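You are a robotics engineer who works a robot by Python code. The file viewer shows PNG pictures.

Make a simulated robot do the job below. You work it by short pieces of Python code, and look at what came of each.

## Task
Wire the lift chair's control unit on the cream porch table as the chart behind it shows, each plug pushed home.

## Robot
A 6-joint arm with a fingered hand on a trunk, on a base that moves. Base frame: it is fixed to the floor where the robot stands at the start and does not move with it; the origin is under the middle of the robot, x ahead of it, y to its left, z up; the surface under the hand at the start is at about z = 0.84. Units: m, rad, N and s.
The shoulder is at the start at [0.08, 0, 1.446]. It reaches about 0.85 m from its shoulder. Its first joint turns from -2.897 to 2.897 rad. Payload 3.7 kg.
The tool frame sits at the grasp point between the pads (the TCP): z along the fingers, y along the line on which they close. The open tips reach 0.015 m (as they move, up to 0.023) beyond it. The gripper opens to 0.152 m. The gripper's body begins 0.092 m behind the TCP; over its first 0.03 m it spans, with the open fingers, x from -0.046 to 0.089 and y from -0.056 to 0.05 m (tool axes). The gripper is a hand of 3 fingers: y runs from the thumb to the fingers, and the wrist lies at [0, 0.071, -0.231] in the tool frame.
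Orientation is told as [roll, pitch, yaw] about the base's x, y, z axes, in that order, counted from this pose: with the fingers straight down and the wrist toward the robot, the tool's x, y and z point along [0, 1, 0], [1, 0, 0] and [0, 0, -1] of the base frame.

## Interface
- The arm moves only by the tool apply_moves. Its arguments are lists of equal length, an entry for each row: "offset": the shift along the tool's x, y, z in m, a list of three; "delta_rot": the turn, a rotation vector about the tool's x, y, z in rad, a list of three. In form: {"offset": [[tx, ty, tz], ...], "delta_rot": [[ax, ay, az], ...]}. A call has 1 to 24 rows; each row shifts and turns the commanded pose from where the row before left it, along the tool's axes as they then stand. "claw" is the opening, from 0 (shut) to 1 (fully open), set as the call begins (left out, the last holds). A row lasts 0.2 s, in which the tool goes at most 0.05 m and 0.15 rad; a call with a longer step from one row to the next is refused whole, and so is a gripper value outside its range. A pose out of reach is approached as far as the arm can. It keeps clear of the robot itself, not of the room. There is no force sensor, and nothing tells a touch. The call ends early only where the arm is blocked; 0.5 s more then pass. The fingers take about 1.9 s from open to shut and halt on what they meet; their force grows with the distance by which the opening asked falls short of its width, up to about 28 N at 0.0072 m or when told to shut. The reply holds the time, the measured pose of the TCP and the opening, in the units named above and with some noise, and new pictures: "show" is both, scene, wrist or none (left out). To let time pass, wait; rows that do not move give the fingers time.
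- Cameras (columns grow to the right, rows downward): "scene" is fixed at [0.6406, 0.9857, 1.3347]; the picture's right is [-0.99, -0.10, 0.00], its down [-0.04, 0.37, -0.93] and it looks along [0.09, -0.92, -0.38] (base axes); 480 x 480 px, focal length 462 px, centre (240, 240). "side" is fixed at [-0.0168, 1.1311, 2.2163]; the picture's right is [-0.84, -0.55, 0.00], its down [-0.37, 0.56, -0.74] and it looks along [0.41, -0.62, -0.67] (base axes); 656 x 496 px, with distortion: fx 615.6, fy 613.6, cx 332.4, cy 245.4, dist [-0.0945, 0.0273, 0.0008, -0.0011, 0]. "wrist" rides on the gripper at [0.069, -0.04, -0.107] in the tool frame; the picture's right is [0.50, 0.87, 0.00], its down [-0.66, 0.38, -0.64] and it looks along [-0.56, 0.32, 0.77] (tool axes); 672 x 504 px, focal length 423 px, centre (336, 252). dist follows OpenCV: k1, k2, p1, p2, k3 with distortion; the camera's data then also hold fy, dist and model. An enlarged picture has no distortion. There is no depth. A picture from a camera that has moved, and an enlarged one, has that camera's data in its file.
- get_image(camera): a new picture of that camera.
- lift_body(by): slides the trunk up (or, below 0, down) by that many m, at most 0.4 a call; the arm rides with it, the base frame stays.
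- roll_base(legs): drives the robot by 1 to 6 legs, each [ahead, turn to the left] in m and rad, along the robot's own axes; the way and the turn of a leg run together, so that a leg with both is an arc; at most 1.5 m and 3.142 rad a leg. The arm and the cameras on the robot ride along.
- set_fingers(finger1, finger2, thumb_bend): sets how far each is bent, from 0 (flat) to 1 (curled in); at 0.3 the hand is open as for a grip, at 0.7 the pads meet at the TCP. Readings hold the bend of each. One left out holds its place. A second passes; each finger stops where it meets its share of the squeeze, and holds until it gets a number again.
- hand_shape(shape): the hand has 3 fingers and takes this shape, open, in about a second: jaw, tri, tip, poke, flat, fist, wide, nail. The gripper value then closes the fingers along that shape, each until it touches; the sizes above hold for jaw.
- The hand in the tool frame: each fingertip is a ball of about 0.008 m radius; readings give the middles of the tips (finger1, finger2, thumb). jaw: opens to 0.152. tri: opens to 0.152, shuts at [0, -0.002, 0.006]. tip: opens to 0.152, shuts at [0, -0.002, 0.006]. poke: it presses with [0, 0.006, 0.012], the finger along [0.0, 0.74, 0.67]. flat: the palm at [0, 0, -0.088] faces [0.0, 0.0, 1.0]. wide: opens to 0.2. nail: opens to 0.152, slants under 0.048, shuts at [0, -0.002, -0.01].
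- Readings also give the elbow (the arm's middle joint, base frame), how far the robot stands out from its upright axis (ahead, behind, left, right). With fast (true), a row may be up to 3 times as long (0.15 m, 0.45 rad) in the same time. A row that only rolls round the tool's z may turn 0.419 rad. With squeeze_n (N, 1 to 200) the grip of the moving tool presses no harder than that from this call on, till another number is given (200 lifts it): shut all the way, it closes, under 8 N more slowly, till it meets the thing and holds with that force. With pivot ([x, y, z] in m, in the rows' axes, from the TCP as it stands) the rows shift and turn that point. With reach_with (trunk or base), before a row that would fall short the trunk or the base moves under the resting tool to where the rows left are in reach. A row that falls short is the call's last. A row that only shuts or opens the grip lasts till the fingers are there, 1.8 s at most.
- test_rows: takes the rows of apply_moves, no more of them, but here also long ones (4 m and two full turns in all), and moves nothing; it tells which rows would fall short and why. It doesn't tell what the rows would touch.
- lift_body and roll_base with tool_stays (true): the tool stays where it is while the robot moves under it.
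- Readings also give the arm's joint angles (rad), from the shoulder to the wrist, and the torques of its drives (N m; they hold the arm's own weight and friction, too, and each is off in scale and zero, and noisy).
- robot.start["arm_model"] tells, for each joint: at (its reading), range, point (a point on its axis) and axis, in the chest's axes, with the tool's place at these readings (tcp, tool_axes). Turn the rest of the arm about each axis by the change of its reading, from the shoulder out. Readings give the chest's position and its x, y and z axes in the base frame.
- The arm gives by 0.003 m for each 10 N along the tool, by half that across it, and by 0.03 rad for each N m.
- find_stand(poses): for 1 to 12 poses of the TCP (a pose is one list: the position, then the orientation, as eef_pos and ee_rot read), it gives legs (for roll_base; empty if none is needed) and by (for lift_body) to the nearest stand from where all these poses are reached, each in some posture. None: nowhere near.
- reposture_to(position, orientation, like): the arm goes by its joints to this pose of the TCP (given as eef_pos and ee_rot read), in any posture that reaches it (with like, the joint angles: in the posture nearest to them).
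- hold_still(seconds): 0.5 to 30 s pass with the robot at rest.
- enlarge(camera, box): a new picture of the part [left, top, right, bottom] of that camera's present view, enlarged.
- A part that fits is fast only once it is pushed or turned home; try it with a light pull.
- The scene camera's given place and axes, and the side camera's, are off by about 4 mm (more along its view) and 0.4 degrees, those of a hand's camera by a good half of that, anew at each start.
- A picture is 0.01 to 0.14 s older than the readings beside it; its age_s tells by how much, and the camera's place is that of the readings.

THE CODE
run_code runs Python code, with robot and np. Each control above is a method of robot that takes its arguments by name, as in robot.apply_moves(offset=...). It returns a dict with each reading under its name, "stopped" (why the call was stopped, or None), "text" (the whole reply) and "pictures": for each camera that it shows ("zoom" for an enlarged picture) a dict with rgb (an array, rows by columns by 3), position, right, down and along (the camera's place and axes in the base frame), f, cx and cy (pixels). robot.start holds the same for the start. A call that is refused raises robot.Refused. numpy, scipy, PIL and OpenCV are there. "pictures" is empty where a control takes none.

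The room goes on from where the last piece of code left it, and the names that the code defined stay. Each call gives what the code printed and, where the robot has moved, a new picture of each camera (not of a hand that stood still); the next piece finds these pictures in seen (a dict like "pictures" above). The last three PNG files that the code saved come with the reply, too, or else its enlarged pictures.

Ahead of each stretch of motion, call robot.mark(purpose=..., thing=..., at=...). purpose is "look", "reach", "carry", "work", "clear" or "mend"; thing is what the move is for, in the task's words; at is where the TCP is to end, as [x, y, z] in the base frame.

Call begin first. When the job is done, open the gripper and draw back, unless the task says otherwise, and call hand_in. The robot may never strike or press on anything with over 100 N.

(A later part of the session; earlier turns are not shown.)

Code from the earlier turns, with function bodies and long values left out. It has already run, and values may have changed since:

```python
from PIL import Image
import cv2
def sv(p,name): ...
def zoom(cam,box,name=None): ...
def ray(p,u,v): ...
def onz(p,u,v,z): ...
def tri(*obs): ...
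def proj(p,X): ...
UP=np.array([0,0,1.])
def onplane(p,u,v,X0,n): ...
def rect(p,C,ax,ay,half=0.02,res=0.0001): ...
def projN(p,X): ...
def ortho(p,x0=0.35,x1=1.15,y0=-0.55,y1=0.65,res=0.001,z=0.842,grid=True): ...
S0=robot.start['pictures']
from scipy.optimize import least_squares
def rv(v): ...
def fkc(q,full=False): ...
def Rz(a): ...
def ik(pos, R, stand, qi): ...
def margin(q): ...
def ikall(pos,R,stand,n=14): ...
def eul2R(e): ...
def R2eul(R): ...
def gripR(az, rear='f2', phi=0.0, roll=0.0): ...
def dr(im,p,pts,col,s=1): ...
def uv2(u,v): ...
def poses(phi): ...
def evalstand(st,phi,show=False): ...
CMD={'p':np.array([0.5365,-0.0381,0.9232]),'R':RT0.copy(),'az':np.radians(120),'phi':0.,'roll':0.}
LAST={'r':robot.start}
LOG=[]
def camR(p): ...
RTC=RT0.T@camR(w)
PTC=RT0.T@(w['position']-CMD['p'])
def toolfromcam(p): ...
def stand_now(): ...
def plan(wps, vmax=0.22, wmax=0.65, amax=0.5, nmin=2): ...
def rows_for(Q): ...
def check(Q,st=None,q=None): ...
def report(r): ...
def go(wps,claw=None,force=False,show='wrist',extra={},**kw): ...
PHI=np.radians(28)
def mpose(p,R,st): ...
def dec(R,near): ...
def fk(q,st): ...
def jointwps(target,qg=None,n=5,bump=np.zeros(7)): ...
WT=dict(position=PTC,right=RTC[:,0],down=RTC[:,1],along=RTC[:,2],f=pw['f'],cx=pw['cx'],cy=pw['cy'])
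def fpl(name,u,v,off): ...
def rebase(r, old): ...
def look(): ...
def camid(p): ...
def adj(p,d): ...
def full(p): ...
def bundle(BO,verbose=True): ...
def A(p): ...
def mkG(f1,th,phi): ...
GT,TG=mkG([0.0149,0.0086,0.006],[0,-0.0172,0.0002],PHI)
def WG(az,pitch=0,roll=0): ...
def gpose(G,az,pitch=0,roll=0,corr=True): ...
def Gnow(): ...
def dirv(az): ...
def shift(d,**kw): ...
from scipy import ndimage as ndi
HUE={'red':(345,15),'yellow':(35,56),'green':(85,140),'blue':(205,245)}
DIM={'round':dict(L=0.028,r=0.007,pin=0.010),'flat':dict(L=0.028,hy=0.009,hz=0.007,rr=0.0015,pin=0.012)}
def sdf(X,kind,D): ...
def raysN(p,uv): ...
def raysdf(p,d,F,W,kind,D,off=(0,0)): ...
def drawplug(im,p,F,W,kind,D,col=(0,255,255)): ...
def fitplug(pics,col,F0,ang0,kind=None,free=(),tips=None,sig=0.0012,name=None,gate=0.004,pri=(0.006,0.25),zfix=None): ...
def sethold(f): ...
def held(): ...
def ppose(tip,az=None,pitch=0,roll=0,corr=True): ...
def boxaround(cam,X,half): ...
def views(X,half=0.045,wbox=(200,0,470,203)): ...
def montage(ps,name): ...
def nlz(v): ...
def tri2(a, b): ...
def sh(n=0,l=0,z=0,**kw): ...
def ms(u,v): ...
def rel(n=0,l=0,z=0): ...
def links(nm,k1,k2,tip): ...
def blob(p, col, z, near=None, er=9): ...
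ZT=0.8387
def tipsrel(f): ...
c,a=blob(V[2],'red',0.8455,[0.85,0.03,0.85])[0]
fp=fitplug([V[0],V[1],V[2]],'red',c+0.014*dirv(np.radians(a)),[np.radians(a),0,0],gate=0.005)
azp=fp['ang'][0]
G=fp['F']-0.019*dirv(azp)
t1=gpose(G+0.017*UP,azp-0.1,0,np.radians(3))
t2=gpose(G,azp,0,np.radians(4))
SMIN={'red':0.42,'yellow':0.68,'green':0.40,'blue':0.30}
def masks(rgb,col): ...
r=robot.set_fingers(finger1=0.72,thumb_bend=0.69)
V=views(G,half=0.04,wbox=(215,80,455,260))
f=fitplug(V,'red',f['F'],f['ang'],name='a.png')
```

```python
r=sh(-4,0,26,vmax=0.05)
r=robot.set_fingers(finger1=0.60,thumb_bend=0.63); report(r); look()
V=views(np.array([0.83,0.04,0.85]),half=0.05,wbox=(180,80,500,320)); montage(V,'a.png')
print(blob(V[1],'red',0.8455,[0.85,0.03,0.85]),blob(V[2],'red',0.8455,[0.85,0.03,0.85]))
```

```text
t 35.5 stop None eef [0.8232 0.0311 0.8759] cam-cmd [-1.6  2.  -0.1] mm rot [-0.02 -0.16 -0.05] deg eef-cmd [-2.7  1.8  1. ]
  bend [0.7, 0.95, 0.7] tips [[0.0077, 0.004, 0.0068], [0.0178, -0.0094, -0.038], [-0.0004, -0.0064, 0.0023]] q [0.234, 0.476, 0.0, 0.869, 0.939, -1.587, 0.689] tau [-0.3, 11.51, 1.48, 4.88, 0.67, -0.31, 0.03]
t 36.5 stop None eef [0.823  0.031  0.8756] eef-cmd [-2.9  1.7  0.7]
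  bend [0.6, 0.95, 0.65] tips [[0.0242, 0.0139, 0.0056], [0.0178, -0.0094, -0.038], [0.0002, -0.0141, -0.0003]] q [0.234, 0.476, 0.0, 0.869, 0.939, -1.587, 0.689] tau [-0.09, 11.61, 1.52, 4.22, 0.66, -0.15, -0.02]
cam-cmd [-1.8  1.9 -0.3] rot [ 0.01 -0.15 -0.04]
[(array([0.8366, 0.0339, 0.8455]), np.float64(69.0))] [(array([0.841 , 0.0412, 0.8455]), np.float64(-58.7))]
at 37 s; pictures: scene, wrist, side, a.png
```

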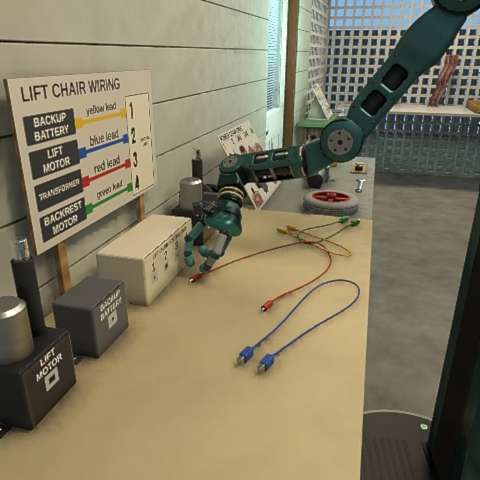

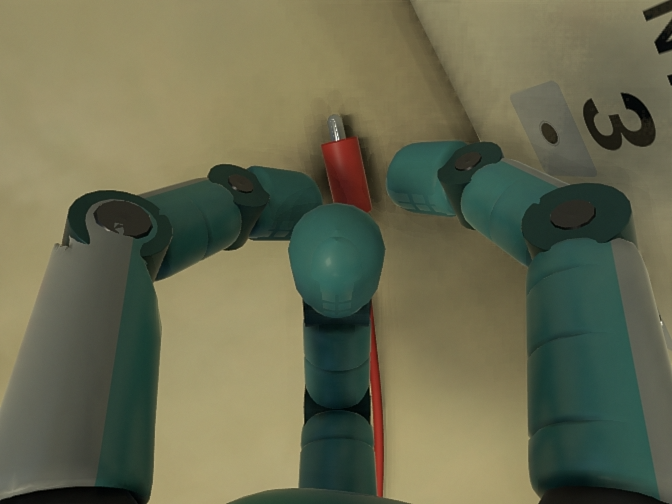

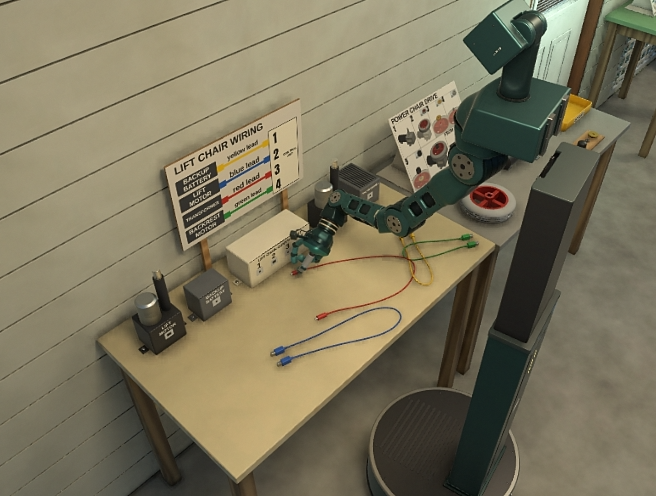

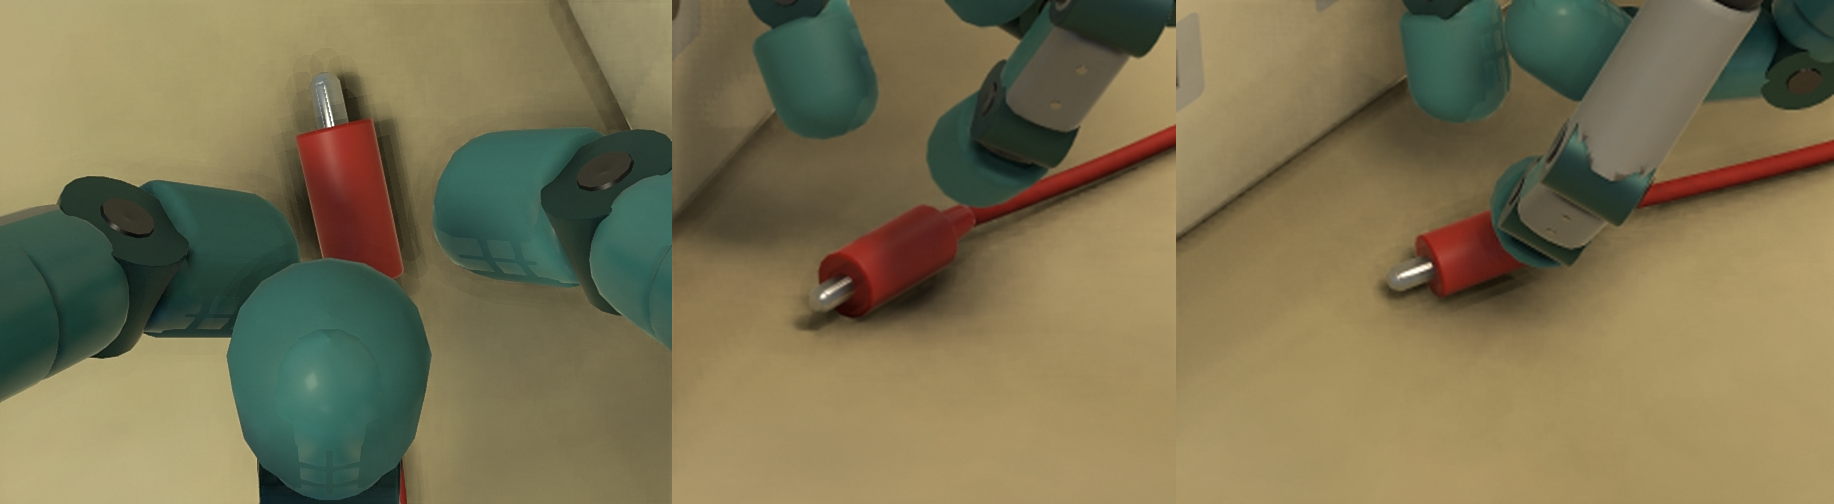

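```python
c,a=blob(V[0],'red',0.8455,[0.84,0.03,0.85])[0]; print(c,a)
fp=fitplug(V,'red',c+0.014*dirv(np.radians(a)),[np.radians(a),0,0],gate=0.005)
def pickpose(fp,back=0.019,hth=0.0127,hf1=0.0110,lat=0.0155,dz=0,daz=0,th=None,f1=(0.0152,0.0088,0.006),pitch=0):
    # thumb tip: lat to the left of the axis and hth over the table; finger 1 at hf1 when it meets the plug
    th=np.array(LAST['r']['fingertips'][2] if th is None else th); f1=np.array(f1); az=fp['ang'][0]+daz
    d=TG.T@(th-f1); ro=0.
    for i in range(6): ro+=((hth-hf1)-(WG(0,pitch,ro)@d)[2])/d[1]
    W=WG(az,pitch,ro); a=dirv(fp['ang'][0]); Pth=fp['F']-back*a+lat*np.cross(UP,a); Pth[2]=ZT+hth+dz
    G=Pth-W@(TG.T@(th-GT)); return gpose(G,az,pitch,ro)
t2=pickpose(fp,daz=np.radians(2)); t1=pickpose(fp,daz=np.radians(2),dz=0.013,lat=0.017); print(np.degrees(t2[1:]),check(plan([t1,t2])))
r=go([t1,t2],vmax=0.04,wmax=0.5)
V=views(fp['F']-0.015*fp['W'][:,0],half=0.04,wbox=(215,80,455,260)); f=fitplug(V,'red',fp['F'],fp['ang'],name='a.png'); tipsrel(f)
```

```text
[0.8396 0.0393 0.8455] 63.1
fit F [0.8452 0.0496 0.8457] az,pitch,roll [61.5  0.4 -0. ] offs [ 0.   0.  -0.   0.  -0.1  0.  -0.9  0.5  0.1] {} n [178, 163, 197] med 0.16
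[58.3982 28.0603 -6.3834] {'n': 4, 'margin': 0.0, 'err': 0.0093, 'jump': 0.44, 'q': array([ 0.23,  0.84,  0.03,  0.88, -1.39,  0.22])}
Traceback (most recent call last):
  File "code55", line 12, in <module>
    r=go([t1,t2],vmax=0.04,wmax=0.5)
  File "code18", line 44, in go
    if c['err']>0.002 and not force: raise RuntimeError(str(c))
                                     ^^^^^^^^^^^^^^^^^^^^^^^^^^
RuntimeError: {'n': 5, 'margin': 0.097, 'err': 0.0111, 'jump': 0.31, 'q': array([ 0.23,  0.79,  0.14,  0.87, -1.44,  0.27])}
at 37 s; pictures: none, as the robot has not moved
```

```python
st=stand_now(); st2=(st[0]+0.09,st[1],st[2],st[3])
print(ik(t2[0],gripR(t2[1],'f2',t2[2],t2[3]),st2,np.array(LAST['r']['joint angles'])))
r=robot.roll_base(legs=[[0.09,0]],tool_stays=True); print(r['text']); report(r); look()
```

```text
(array([ 0.288 ,  0.2803,  0.    ,  1.0926,  0.8677, -1.7673,  0.5675]), np.float64(4.551103182397893e-06))
t: 39.1
eef_pos: [0.8242, 0.0315, 0.8756]
ee_rot: [0.486, 0.153, -1.18]
opening: 0.0224
shape: fingers
bend: [0.6, 0.95, 0.65]
fingertips: [[0.0242, 0.0139, 0.0056], [0.0178, -0.0094, -0.038], [0.0002, -0.0141, -0.0003]]
joint angles: [0.293, 0.159, 0.0, 1.36, 0.941, -1.737, 0.794]
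joint torques: [-0.25, 7.19, 1.15, 4.37, 0.65, -0.09, -0.09]
elbow: [0.5131, -0.031, 1.1142]
trunk travel left (down, up): [-0.806, 0.034]
robot x, y, heading: [0.3514, 0.0013, -0.003]
stands out: [0.524, 0.268, 0.304, 0.304]
chest position: [0.3512, -0.0018, 1.4448]
chest axes: [[1.0, -0.0054, 0.0004], [0.0054, 1.0, 0.0], [-0.0004, 0.0, 1.0]]
t 39.1 stop None eef [0.8242 0.0315 0.8756] eef-cmd [-1.7  2.2  0.7]
  bend [0.6, 0.95, 0.65] tips [[0.0242, 0.0139, 0.0056], [0.0178, -0.0094, -0.038], [0.0002, -0.0141, -0.0003]] q [0.293, 0.159, 0.0, 1.36, 0.941, -1.737, 0.794] tau [-0.25, 7.19, 1.15, 4.37, 0.65, -0.09, -0.09]
cam-cmd [-0.1  1.8  1.6] rot [-0.06 -0.09  0.02]
at 39 s; pictures: scene, wrist, side
```

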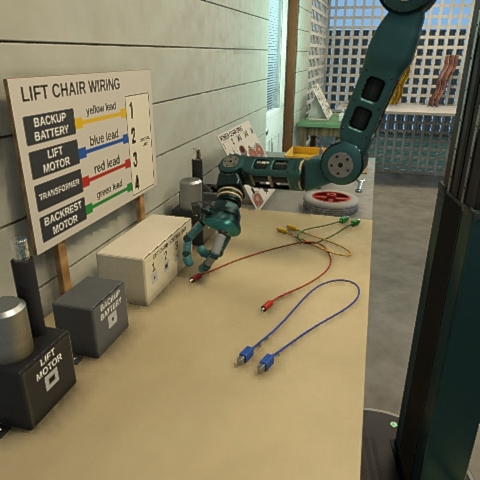

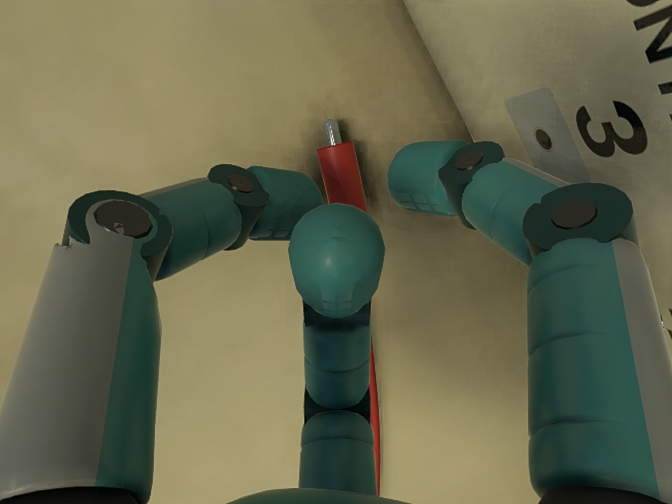

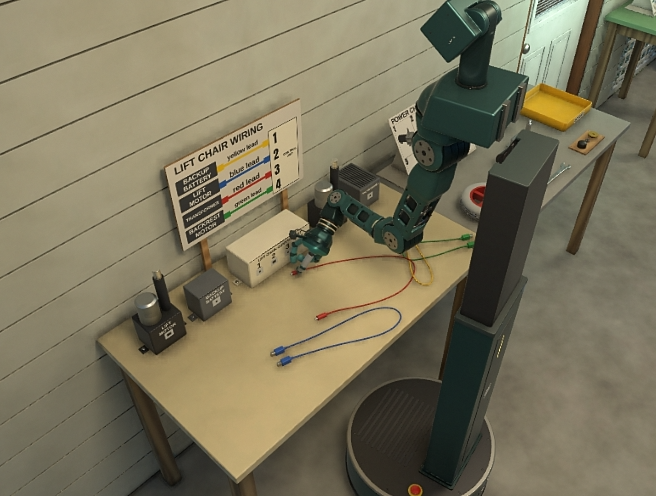

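```python
V=views(fp['F']-0.015*fp['W'][:,0],half=0.04,wbox=(215,80,455,260)); fp=fitplug(V,'red',fp['F'],fp['ang'])
t2=pickpose(fp,daz=np.radians(2)); t1=pickpose(fp,daz=np.radians(2),dz=0.013,lat=0.0165)
r=go([t1,t2],vmax=0.04,wmax=0.5)
V=views(fp['F']-0.015*fp['W'][:,0],half=0.04,wbox=(215,80,455,260)); f=fitplug(V,'red',fp['F'],fp['ang'],name='a.png'); tipsrel(f)
```

```text
fit F [0.8447 0.0492 0.846 ] az,pitch,roll [61.8  0.6 -0. ] offs [ 0.  -0.   0.1  0.6 -0.6  0.  -0.4  0.2  0. ] {} n [151, 137, 188] med 0.15
t 40.7 stop None eef [0.8265 0.0263 0.8477] cam-cmd [-1.3  2.   1.6] mm rot [ 0.1  -0.01  0.01] deg eef-cmd [-3.   0.1  0.1]
  bend [0.6, 0.95, 0.64] tips [[0.0242, 0.0139, 0.0056], [0.0178, -0.0094, -0.038], [0.0, -0.0143, -0.0022]] q [0.298, 0.272, 0.0, 1.096, 0.867, -1.775, 0.56] tau [-0.51, 9.76, 1.01, 3.96, 0.54, -0.19, -0.1]
fit F [0.8446 0.0494 0.8464] az,pitch,roll [62.1  1.3 -0. ] offs [-0.  -0.   0.1  0.5 -0.6  0.1 -0.4  0.3  0.1] {} n [172, 161, 148] med 0.15
f1 [-12.8 -20.1   7.4]
th [-20.3  17.1   7.2]
at 41 s; pictures: scene, wrist, side, a.png
```

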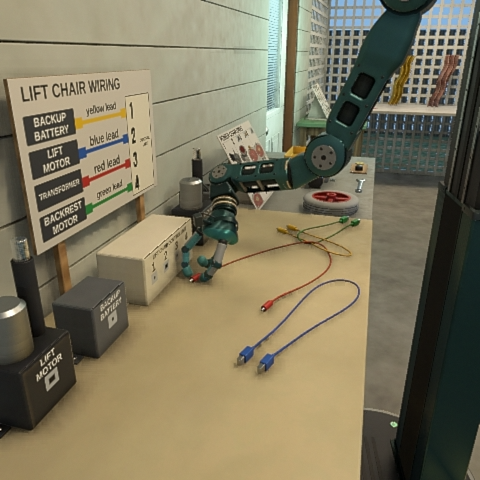

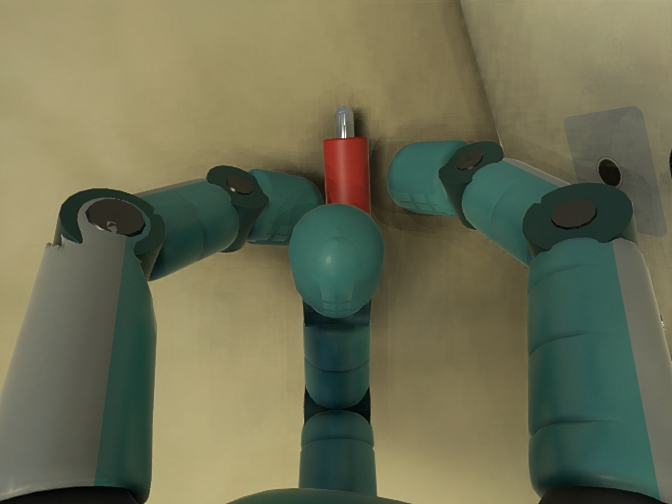

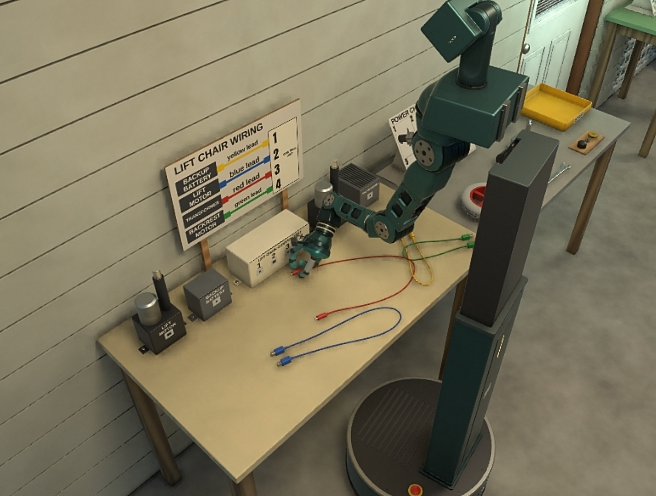

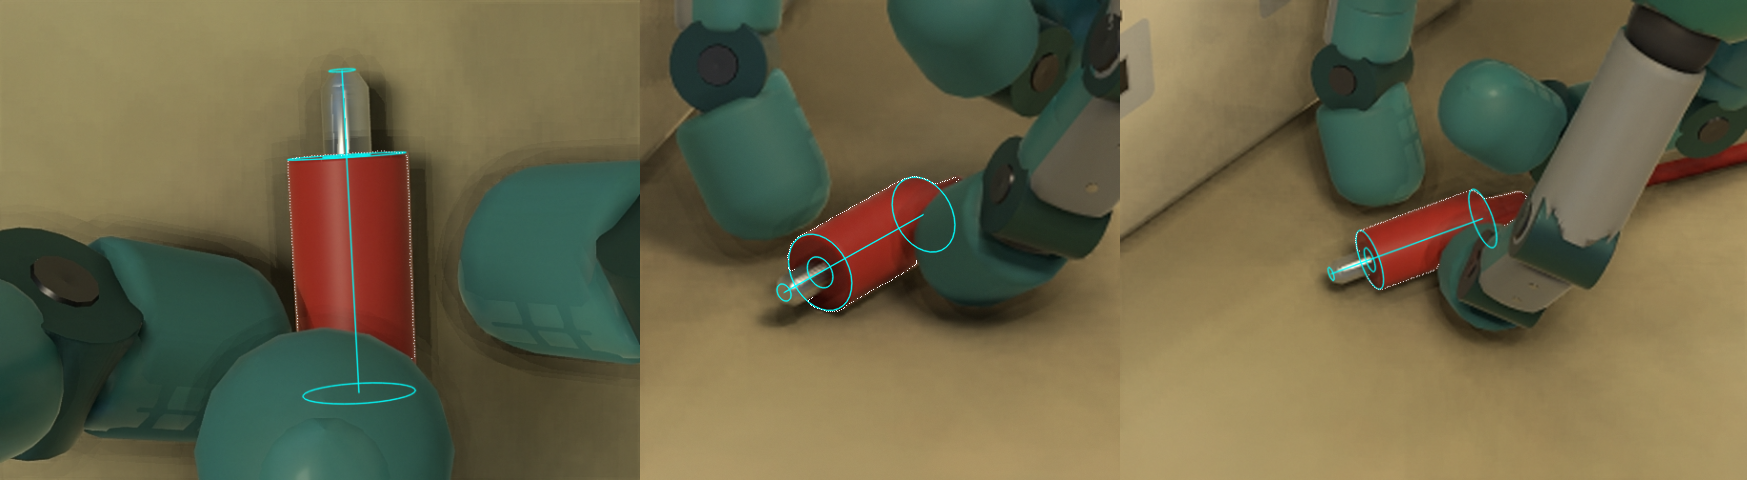

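```python
l=np.cross(UP,dirv(f['ang'][0])); r=shift(-0.003*l+0.001*UP,vmax=0.02,nmin=1)
r=robot.set_fingers(finger1=0.73); report(r); look()
V=views(fp['F']-0.015*fp['W'][:,0],half=0.04,wbox=(215,80,455,260)); f=fitplug(V,'red',fp['F'],fp['ang'],name='a.png'); tipsrel(f)
```

```text
t 41.3 stop None eef [0.8309 0.026  0.8489] cam-cmd [0.5 1.8 1.5] mm rot [0.02 0.06 0.04] deg eef-cmd [-1.3  1.2  0.3]
  bend [0.6, 0.95, 0.64] tips [[0.0242, 0.0139, 0.0056], [0.0178, -0.0094, -0.038], [-0.0002, -0.0149, 0.0003]] q [0.298, 0.283, 0.0, 1.087, 0.867, -1.777, 0.56] tau [-0.07, 9.15, 1.17, 4.26, 0.58, -0.32, 0.01]
t 42.6 stop None eef [0.8321 0.0243 0.8522] eef-cmd [-0.1 -0.5  3.6]
  bend [0.67, 0.95, 0.62] tips [[0.011, 0.0064, 0.0072], [0.0178, -0.0094, -0.038], [0.0006, -0.0152, -0.0029]] q [0.3, 0.283, 0.0, 1.098, 0.871, -1.777, 0.559] tau [-0.49, 4.48, 0.69, 1.49, -0.51, -0.78, 0.8]
cam-cmd [0.7 0.5 4.2] rot [ 0.12 -0.53  0.11]
fit F [0.8451 0.0463 0.8453] az,pitch,roll [55.  0.  0.] offs [ 0.  -0.  -0.   1.7 -0.4  0.1  1.1  0.4  0.1] {} n [146, 193, 131] med 0.16
f1 [-14.6 -12.8   5.5]
th [-19.5  11.8  12.4]
at 43 s; pictures: scene, wrist, side, a.png
```

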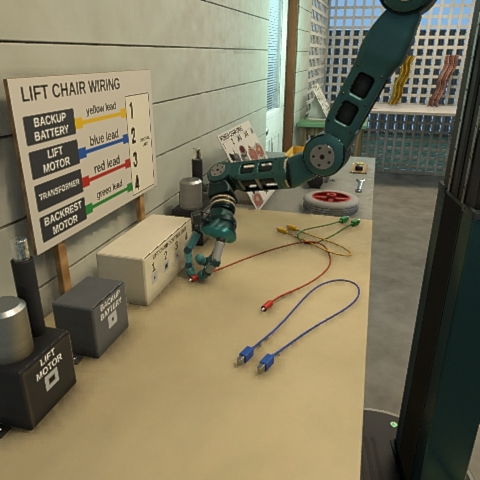

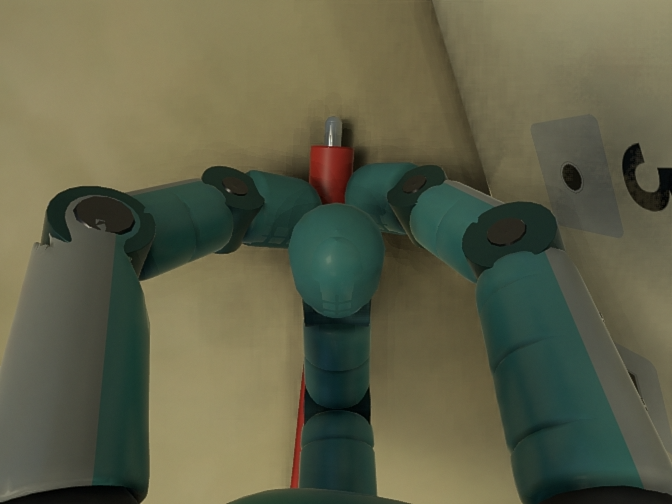

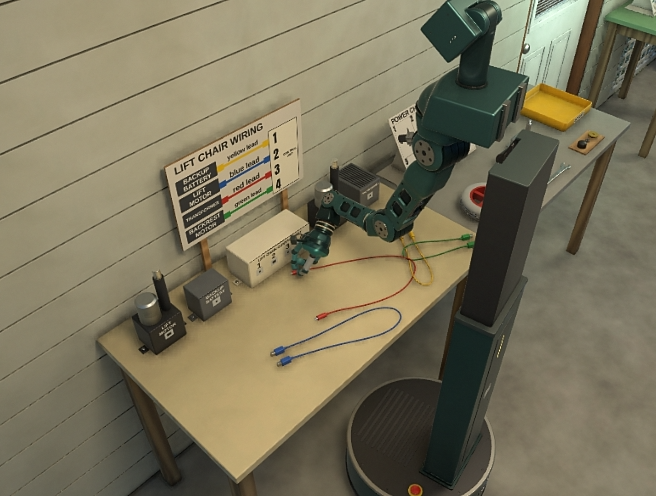

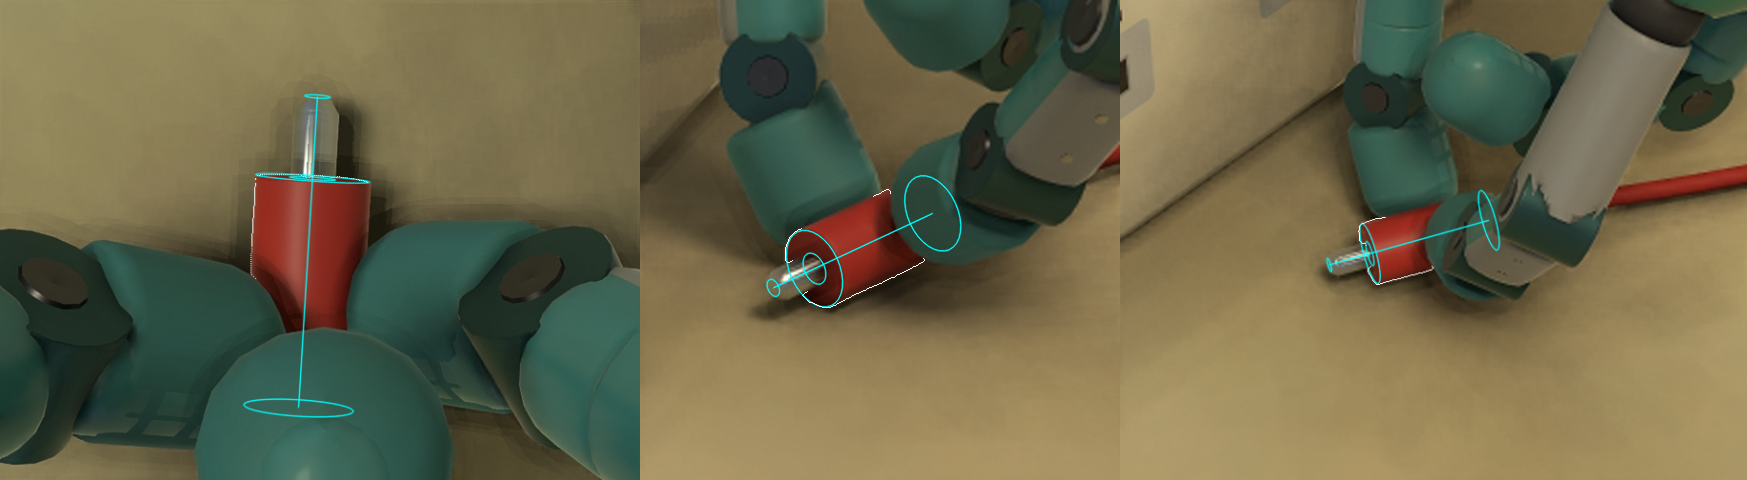

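```python
r=robot.set_fingers(finger1=0.59); report(r)
r=sh(-2,0,32,vmax=0.05)
r=robot.apply_moves(offset=[[0,0,0]],delta_rot=[[0,0,0]],claw=0.115,show='wrist'); report(r); print(r['text'])
```

```text
t 44.0 stop None eef [0.8295 0.0263 0.8488] eef-cmd [-2.7  1.5  0.2]
  bend [0.59, 0.95, 0.66] tips [[0.0249, 0.0133, 0.007], [0.0178, -0.0094, -0.038], [0.0006, -0.0072, -0.0036]] q [0.298, 0.283, 0.0, 1.087, 0.867, -1.777, 0.56] tau [-0.81, 9.58, 1.69, 4.6, 0.47, -0.14, -0.03]
t 45.4 stop None eef [0.8276 0.0257 0.8805] cam-cmd [0.4 1.4 0.1] mm rot [0.1  0.02 0.05] deg eef-cmd [-2.6  0.6 -0.1]
  bend [0.59, 0.95, 0.64] tips [[0.0248, 0.0149, 0.0065], [0.0178, -0.0094, -0.038], [0.0002, -0.0155, 0.0002]] q [0.298, 0.248, 0.0, 1.262, 0.895, -1.866, 0.672] tau [-0.61, 9.38, 1.1, 4.49, 0.5, -0.09, -0.12]
t 47.8 stop None eef [0.828  0.0256 0.8804] cam-cmd [ 0.6  1.2 -0. ] mm rot [ 0.08 -0.    0.06] deg eef-cmd [-2.2  0.5 -0.2]
  bend [0.66, 0.65, 0.65] tips [[0.015, 0.0079, 0.0066], [-0.0143, 0.0089, 0.0058], [0.0, -0.0168, 0.0057]] q [0.298, 0.248, 0.0, 1.262, 0.894, -1.864, 0.67] tau [-0.45, 9.54, 1.36, 4.28, 0.66, -0.16, 0.02]
t: 47.8
eef_pos: [0.828, 0.0256, 0.8804]
ee_rot: [0.485, 0.143, -1.01]
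opening: 0.0181
shape: jaw
bend: [0.66, 0.65, 0.65]
fingertips: [[0.015, 0.0079, 0.0066], [-0.0143, 0.0089, 0.0058], [0.0, -0.0168, 0.0057]]
joint angles: [0.298, 0.248, 0.0, 1.262, 0.894, -1.864, 0.67]
joint torques: [-0.45, 9.54, 1.36, 4.28, 0.66, -0.16, 0.02]
elbow: [0.5419, -0.0358, 1.1245]
joints allow a turn about the tool's z of: [2.094, -0.524]
trunk travel left (down, up): [-0.806, 0.034]
robot x, y, heading: [0.3514, 0.0013, -0.003]
stands out: [0.525, 0.268, 0.304, 0.304]
chest position: [0.3516, -0.0017, 1.4448]
chest axes: [[1.0, -0.0054, 0.0], [0.0054, 1.0, 0.0], [0.0, 0.0, 1.0]]
at 48 s; pictures: scene, wrist, side
```

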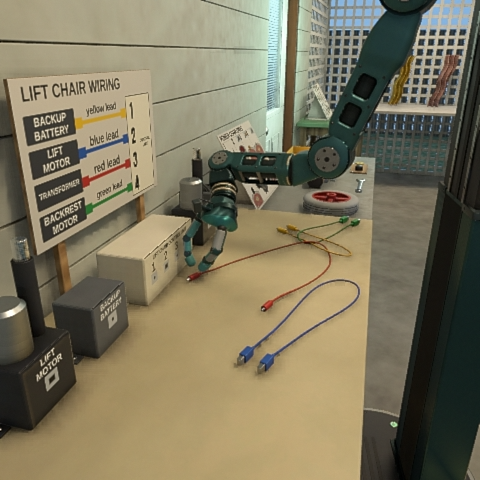

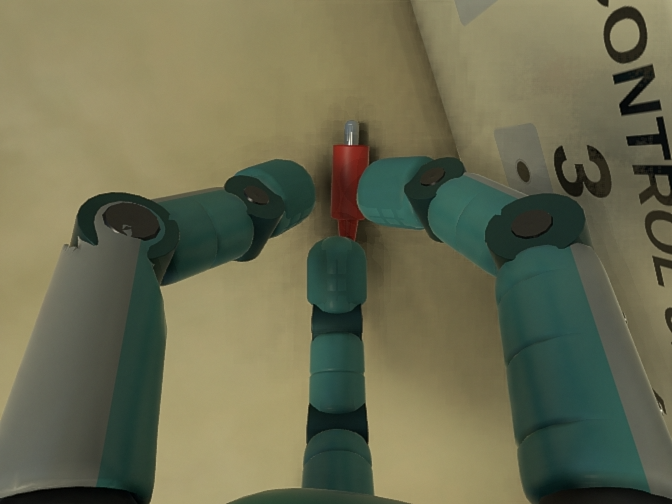

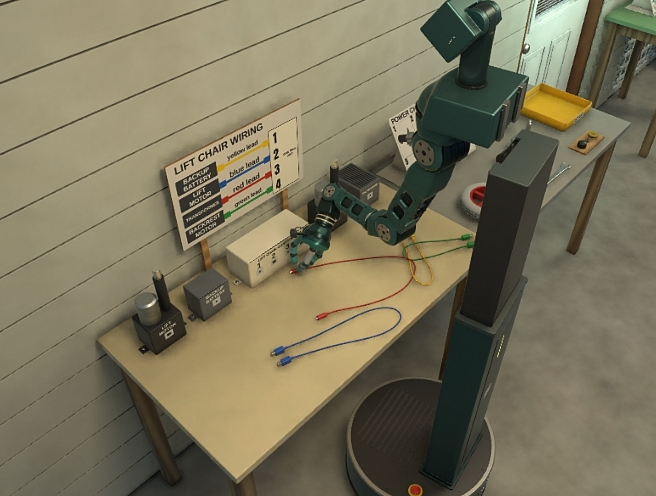

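```python
links('th',(128,221),(256,195),LAST['r']['fingertips'][2]); links('f1',(532,223),(432,176),LAST['r']['fingertips'][0])
r=robot.set_fingers(finger1=0.60,finger2=0.95); report(r); sv(zoom('wrist',[60,100,620,320]),'a.png')
r=robot.hold_still(seconds=1.0); report(r); look();
```

```text
th [ 0.05   -0.0432] [ 0.0285 -0.0156] [0.0168 0.0057] [-9.3 37.9 28.8] 0.035 0.0243
f1 [ 0.0477 -0.0423] [ 0.0331 -0.0103] [0.017  0.0066] [-6.5 24.5 43.7] 0.0352 0.0234
t 49.1 stop None eef [0.828  0.0256 0.8804] eef-cmd [-2.2  0.5 -0.2]
  bend [0.6, 0.89, 0.66] tips [[0.0233, 0.0139, 0.0065], [0.0167, -0.0105, -0.0254], [0.0, -0.0168, 0.0057]] q [0.298, 0.248, 0.0, 1.262, 0.894, -1.864, 0.67] tau [-0.26, 8.71, 0.83, 4.5, 0.63, -0.21, -0.01]
t 50.1 stop None eef [0.828  0.0256 0.8804] eef-cmd [-2.2  0.5 -0.2]
  bend [0.6, 0.95, 0.67] tips [[0.0233, 0.0139, 0.0065], [0.0182, -0.01, -0.0381], [0.0, -0.0168, 0.0057]] q [0.298, 0.248, 0.0, 1.262, 0.894, -1.864, 0.67] tau [-0.46, 9.12, 1.15, 4.16, 0.63, -0.2, -0.03]
cam-cmd [ 0.6  1.2 -0. ] rot [ 0.08 -0.01  0.05]
at 50 s; pictures: scene, wrist, side, a.png
```

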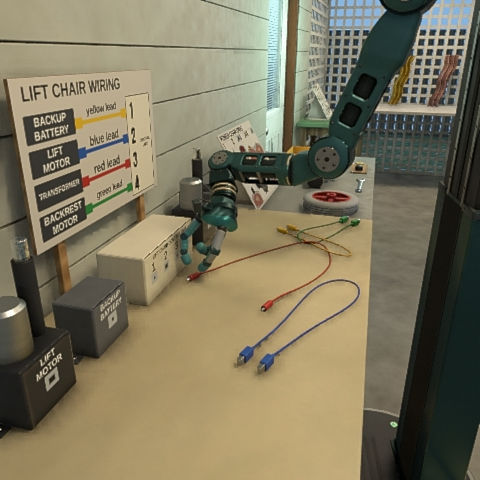

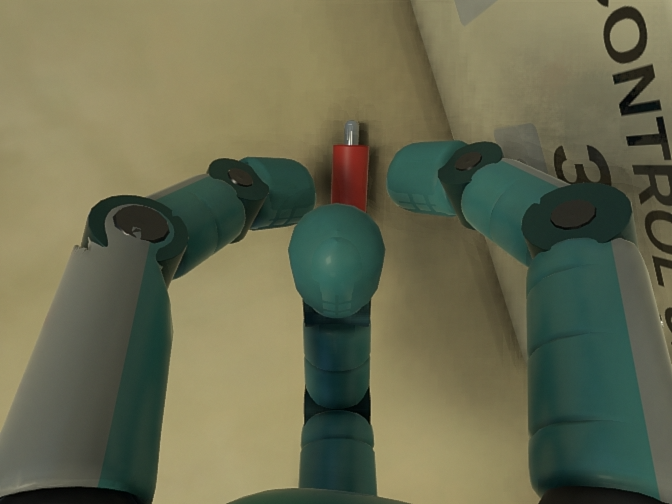

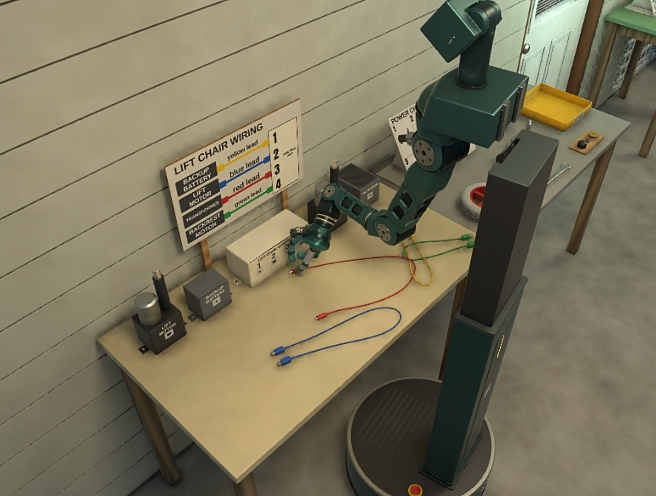

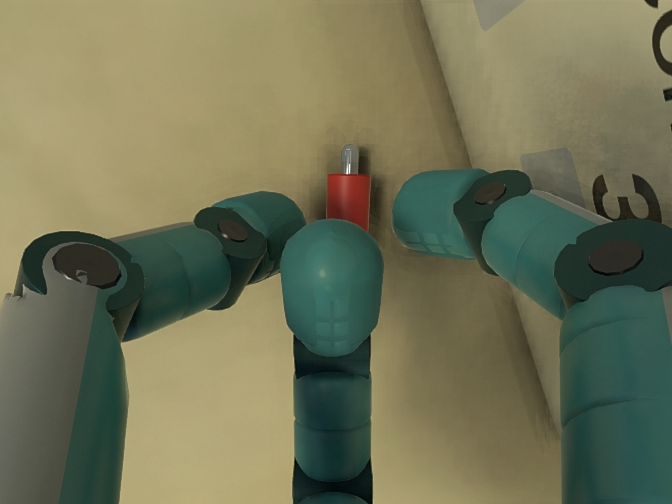

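```python
GT,TG=mkG([0.01455,0.0084,0.006],[0,-0.0168,0.006],PHI)
V=views(f['F']-0.015*f['W'][:,0],half=0.04,wbox=(235,80,475,260)); fp=fitplug(V,'red',f['F'],f['ang'],gate=0.006)
F1=(0.0135,0.0078,0.006)
t2=pickpose(fp,hth=0.0120,hf1=0.0122,lat=0.0153,f1=F1); t1=pickpose(fp,hth=0.012,hf1=0.0122,dz=0.013,lat=0.0165,f1=F1); print(np.degrees(t2[1:]),check(plan([t1,t2])))
r=go([t1,t2],vmax=0.04,wmax=0.5)
V=views(fp['F']-0.015*fp['W'][:,0],half=0.04,wbox=(215,80,455,260)); f=fitplug(V,'red',fp['F'],fp['ang'],name='a.png'); tipsrel(f)
```

```text
fit F [0.8431 0.0562 0.8564] az,pitch,roll [56.5  0.6  0. ] offs [ 0.   0.  -0.   1.7 -1.9 -0.  -0.8  3.2  0. ] {} n [157, 146, 197] med 0.17
[56.4921 27.9279 -1.5726] {'n': 4, 'margin': 0.138, 'err': 0.0, 'jump': 0.09, 'q': array([ 0.31,  0.3 ,  1.07,  0.91, -1.8 ,  0.64])}
t 51.6 stop None eef [0.8233 0.0323 0.8526] cam-cmd [-0.1  0.2  0.7] mm rot [-0.21 -0.03 -0.14] deg eef-cmd [-2.5  1.1  0.4]
  bend [0.6, 0.95, 0.67] tips [[0.0228, 0.0142, 0.0053], [0.0182, -0.01, -0.0381], [0.0002, -0.0159, 0.0062]] q [0.297, 0.29, 0.0, 1.079, 0.908, -1.796, 0.644] tau [-0.89, 7.94, 1.05, 3.28, 0.36, -0.46, 0.23]
fit F [0.8429 0.0548 0.8541] az,pitch,roll [56.7 -0.5  0. ] offs [ 0.  -0.  -0.   3.1  0.7 -0.1 -2.3 -0.9  0. ] {} n [25, 78, 208] med 0.32
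f1 [-15.6 -22.1   0.6]
th [-18.9  15.1  -3.5]
at 52 s; pictures: scene, wrist, side, a.png
```

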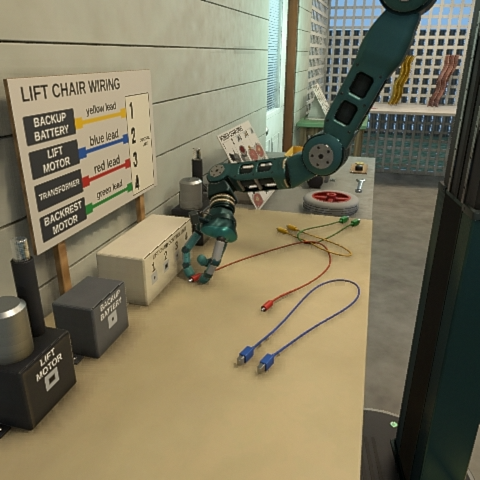

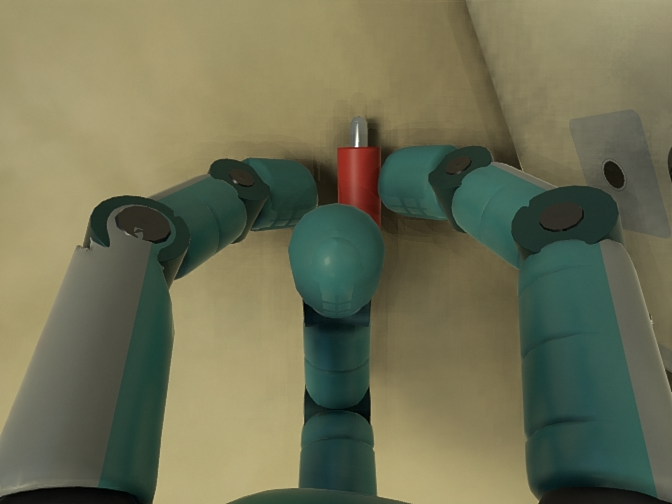

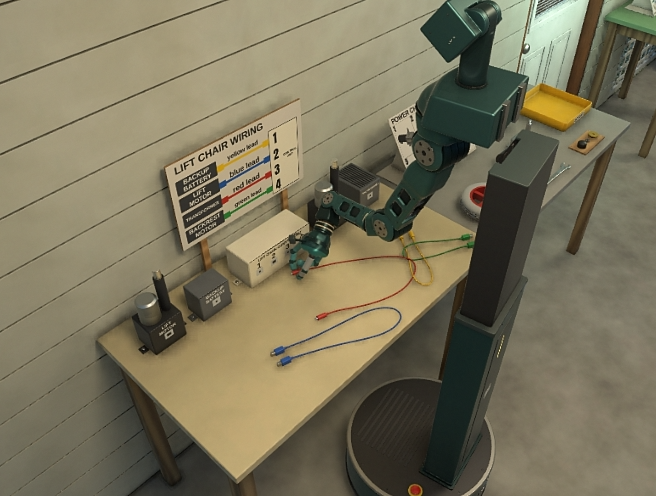

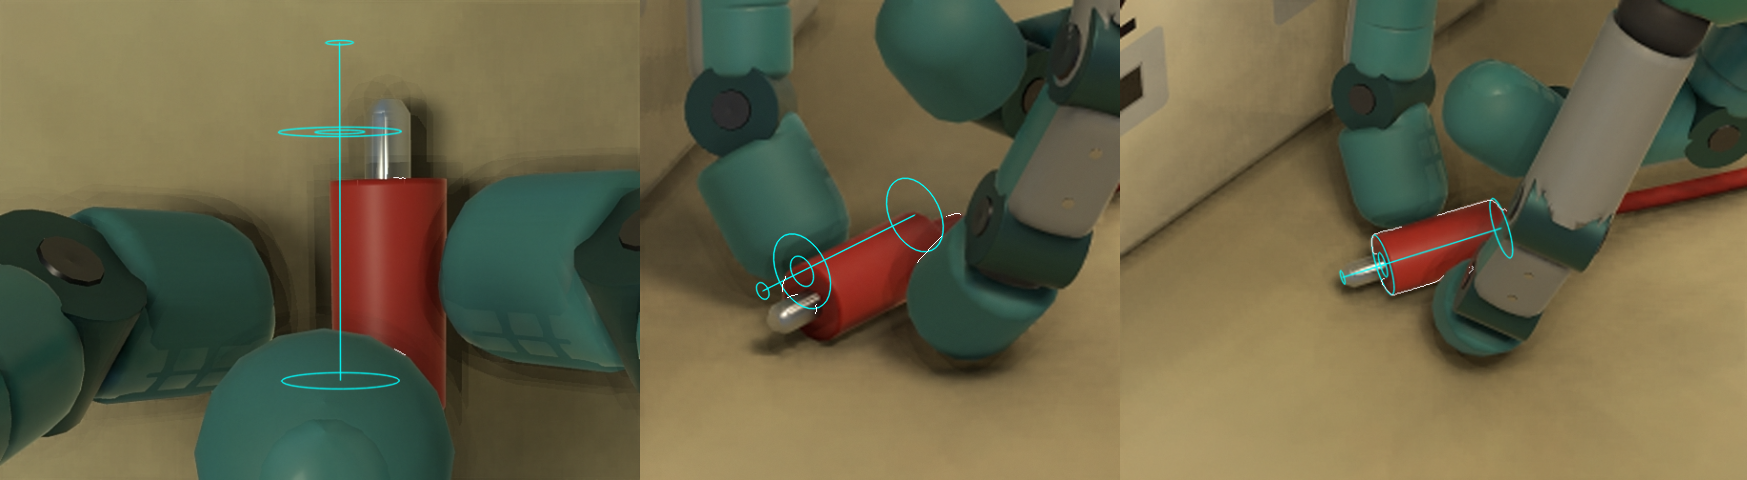

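```python
for p in V: print(blob(p,'red',0.8455,[0.84,0.03,0.85]))
Xw=onz(A(V[0]),(388)*672/640,181*504/480,0.8455); print(Xw)
f=fitplug(V,'red',Xw,[np.radians(56),0,0],name='a.png',zfix=0.8455); tipsrel(f)
```

```text
[(array([0.8402, 0.0398, 0.8455]), np.float64(55.8))]
[(array([0.8388, 0.0369, 0.8455]), np.float64(80.3))]
[(array([0.84  , 0.0377, 0.8455]), np.float64(71.0))]
[0.8453 0.0472 0.8455]
fit F [0.8453 0.0473 0.8455] az,pitch,roll [57.6  0.8 -0. ] offs [ 0.  -0.   0.1  0.9 -0.5  0.1  0.4 -0.   0.1] {} n [140, 141, 211] med 0.16
f1 [-10.7 -15.9   9.5]
th [-13.6  21.4   5.5]
at 52 s; pictures: a.png
```

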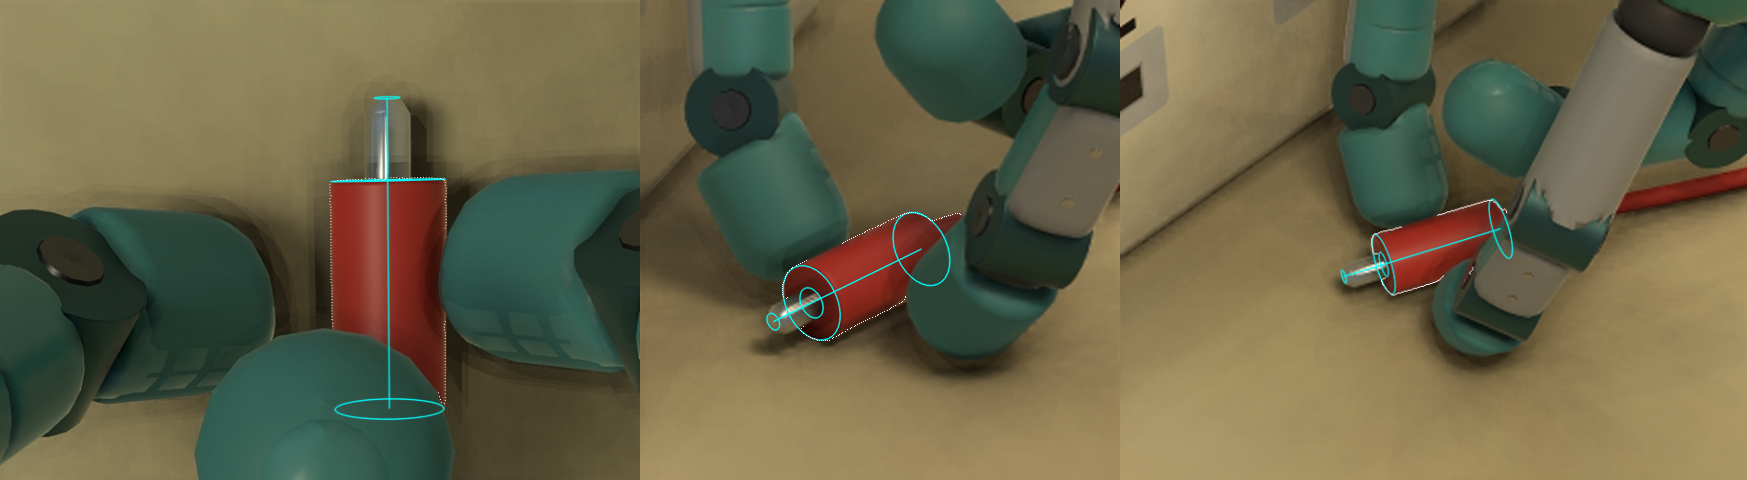

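```python
l=LOG[-2]; Rh=eul2R(l['ee_rot']); ph=np.array(l['eef_pos']); print(l['t'])
cw=dict(WT); cw.update(position=ph+Rh@PTC,right=(Rh@RTC)[:,0],down=(Rh@RTC)[:,1],along=(Rh@RTC)[:,2])
print(proj(cw,f['F']),proj(cw,fp['F']),onz(cw,350.5,145,0.8455))
print(proj(A(S0['scene']),f['F']),proj(A(S0['scene']),fp['F']))
sv(zoom('scene',[170,240,230,300]),'a.png')
```

```text
50.1
[336.0245 141.4849] [320.7726 120.8905] [0.8494 0.0433 0.8455]
[192.2711 279.5255] [192.2879 277.0415]
at 52 s; pictures: a.png
```

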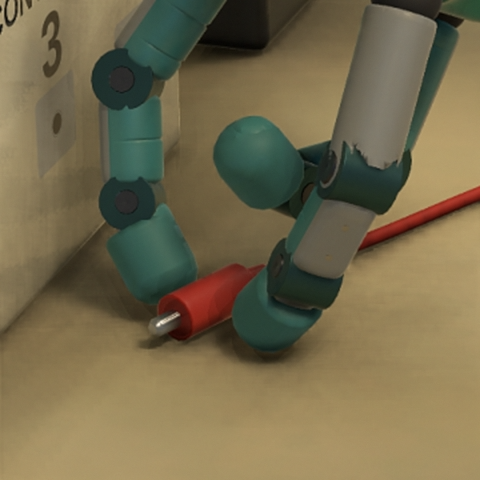

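```python
def fitplug(pics,col,F0,ang0,kind=None,free=(),tips=None,sig=0.0012,name=None,gate=0.004,pri=(0.006,0.25),zfix=None,inner=0.012):
    kind=kind or ('round' if col in('red','yellow') else 'flat'); D0=DIM[kind]; V=[]
    for p in pics:
        p=A(p); m,f=masks(p['rgb'],col); b=m&~ndi.binary_erosion(m,border_value=1)&~f; b[:3]=b[-3:]=False; b[:,:3]=b[:,-3:]=False
        vv,uu=np.nonzero(b); uv=np.c_[uu+.5,vv+.5]
        dd=(np.array(F0)-p['position'])@p['along']; vi,ui=np.nonzero(ndi.distance_transform_edt(m)>0.0043*p['f']/dd); di=raysN(p,np.c_[ui+.5,vi+.5][::max(1,len(ui)//60)])
        if len(di): di=di[raysdf(p,di,np.array(F0),WG(*ang0),kind,D0)<inner]
        V.append([p,uv,raysN(p,uv),di])
    nv=len(V); x=np.r_[F0,ang0,np.zeros(3*nv),[D0[k] for k in free]]; x0=x.copy()
    def un(x):
        D=dict(D0); D.update(zip(free,x[6+3*nv:])); return x[:3],WG(*x[3:6]),D
    for g in (None,gate,0.0015,0.0007):
        F,W,D=un(x); S=[]
        for i,(p,uv,d,di) in enumerate(V):
            k=np.nonzero(np.abs(raysdf(p,d,F,W,kind,D,x[6+3*i:8+3*i]))<g)[0] if g and len(d) else np.zeros(0,int); S.append(k[::max(1,len(k)//130)])
        def res(x):
            F,W,D=un(x); out=[]
            for i,(p,uv,d,di) in enumerate(V):
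                o=x[6+3*i:8+3*i]
                if len(S[i]):
                    e=(raysdf(p,d[S[i]],F,W,kind,D,o)-x[8+3*i])/(g/3.5); out.append(0.6*np.sign(e)*np.sqrt(np.log1p(e*e)))
                if len(di): out.append(np.maximum(0,raysdf(p,di,F,W,kind,D,o)+0.0035)/0.002)
                out.append(o/(0.0001 if i==0 else sig)); out.append([x[8+3*i]/0.00015])
                if tips and tips[i] is not None:
                    T=F+W[:,0]*D['pin']-o[0]*p['right']-o[1]*p['down']; out.append((proj(p,T)-tips[i])/p['f']*np.linalg.norm(T-p['position'])/0.0002)
            out.append((x[:3]-x0[:3])/pri[0]); out.append((x[3:6]-x0[3:6])/pri[1])
            if zfix is not None: out.append([(x[2]-zfix)/0.0003])
            return np.concatenate(out)
        s=least_squares(res,x,x_scale=np.r_[[.001]*3,[.05]*3,[.001]*(len(x)-6)],max_nfev=25); x=s.x
    F,W,D=un(x); ims=[]
    for i,(p,uv,d,di) in enumerate(V):
        im=p['rgb'].copy(); o=x[6+3*i:8+3*i]; Fo=F-o[0]*p['right']-o[1]*p['down']; drawplug(im,p,Fo,W,kind,D)
        for u,v in uv[S[i]]: im[int(v),int(u)]=(255,255,255)
        ims.append(cv2.resize(im,(int(im.shape[1]*480/im.shape[0]),480)))
    if name: Image.fromarray(np.hstack(ims)).save(name)
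    offs=x[6:6+3*nv].reshape(-1,3); med=np.median(np.abs(s.fun)); ok=bool(np.abs(offs[:,:2]).max()<0.0028 and len(S[0])>60)
    print('fit F',F,'az,pitch,roll',np.degrees(x[3:6]).round(1),'offs',(offs[:,:2]*1000).round(1).tolist(),{k:round(D[k],4) for k in free},'n',[len(k) for k in S],'ok',ok)
    return dict(F=F,W=W,ang=x[3:6],D=D,offs=offs,kind=kind,tip=F+W[:,0]*D['pin'],ok=ok)
fp=f; a=dirv(fp['ang'][0]); l=np.cross(UP,a)
r=go([(CMD['p']-0.003*l-0.0027*a+0.0012*UP,CMD['az'],CMD['phi'],CMD['roll']),(CMD['p']-0.006*l-0.0054*a,CMD['az'],CMD['phi'],CMD['roll'])],vmax=0.02)
V=views(fp['F']-0.015*fp['W'][:,0],half=0.04,wbox=(215,80,455,260)); f=fitplug(V,'red',fp['F'],fp['ang'],name='a.png',zfix=0.8455); tipsrel(f)
```

```text
t 52.9 stop None eef [0.8276 0.0247 0.8517] cam-cmd [ 0.9  1.8 -0.1] mm rot [-0.1   0.09  0.02] deg eef-cmd [-0.3  1.3 -0.5]
  bend [0.6, 0.95, 0.35] tips [[0.0222, 0.0128, 0.0067], [0.0182, -0.01, -0.0381], [0.0004, -0.017, 0.006]] q [0.312, 0.311, 0.0, 1.045, 0.901, -1.803, 0.627] tau [-0.05, 10.07, 0.94, 3.65, 0.21, 0.06, 0.01]
fit F [0.8463 0.0479 0.8455] az,pitch,roll [58.  1. -0.] offs [[0.0, 0.0], [0.1, -0.1], [-0.5, 0.3]] {} n [136, 152, 236] ok True
f1 [-14.5 -19.8   7.5]
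th [-17.4  17.    5.3]
at 53 s; pictures: scene, wrist, side, a.png
```

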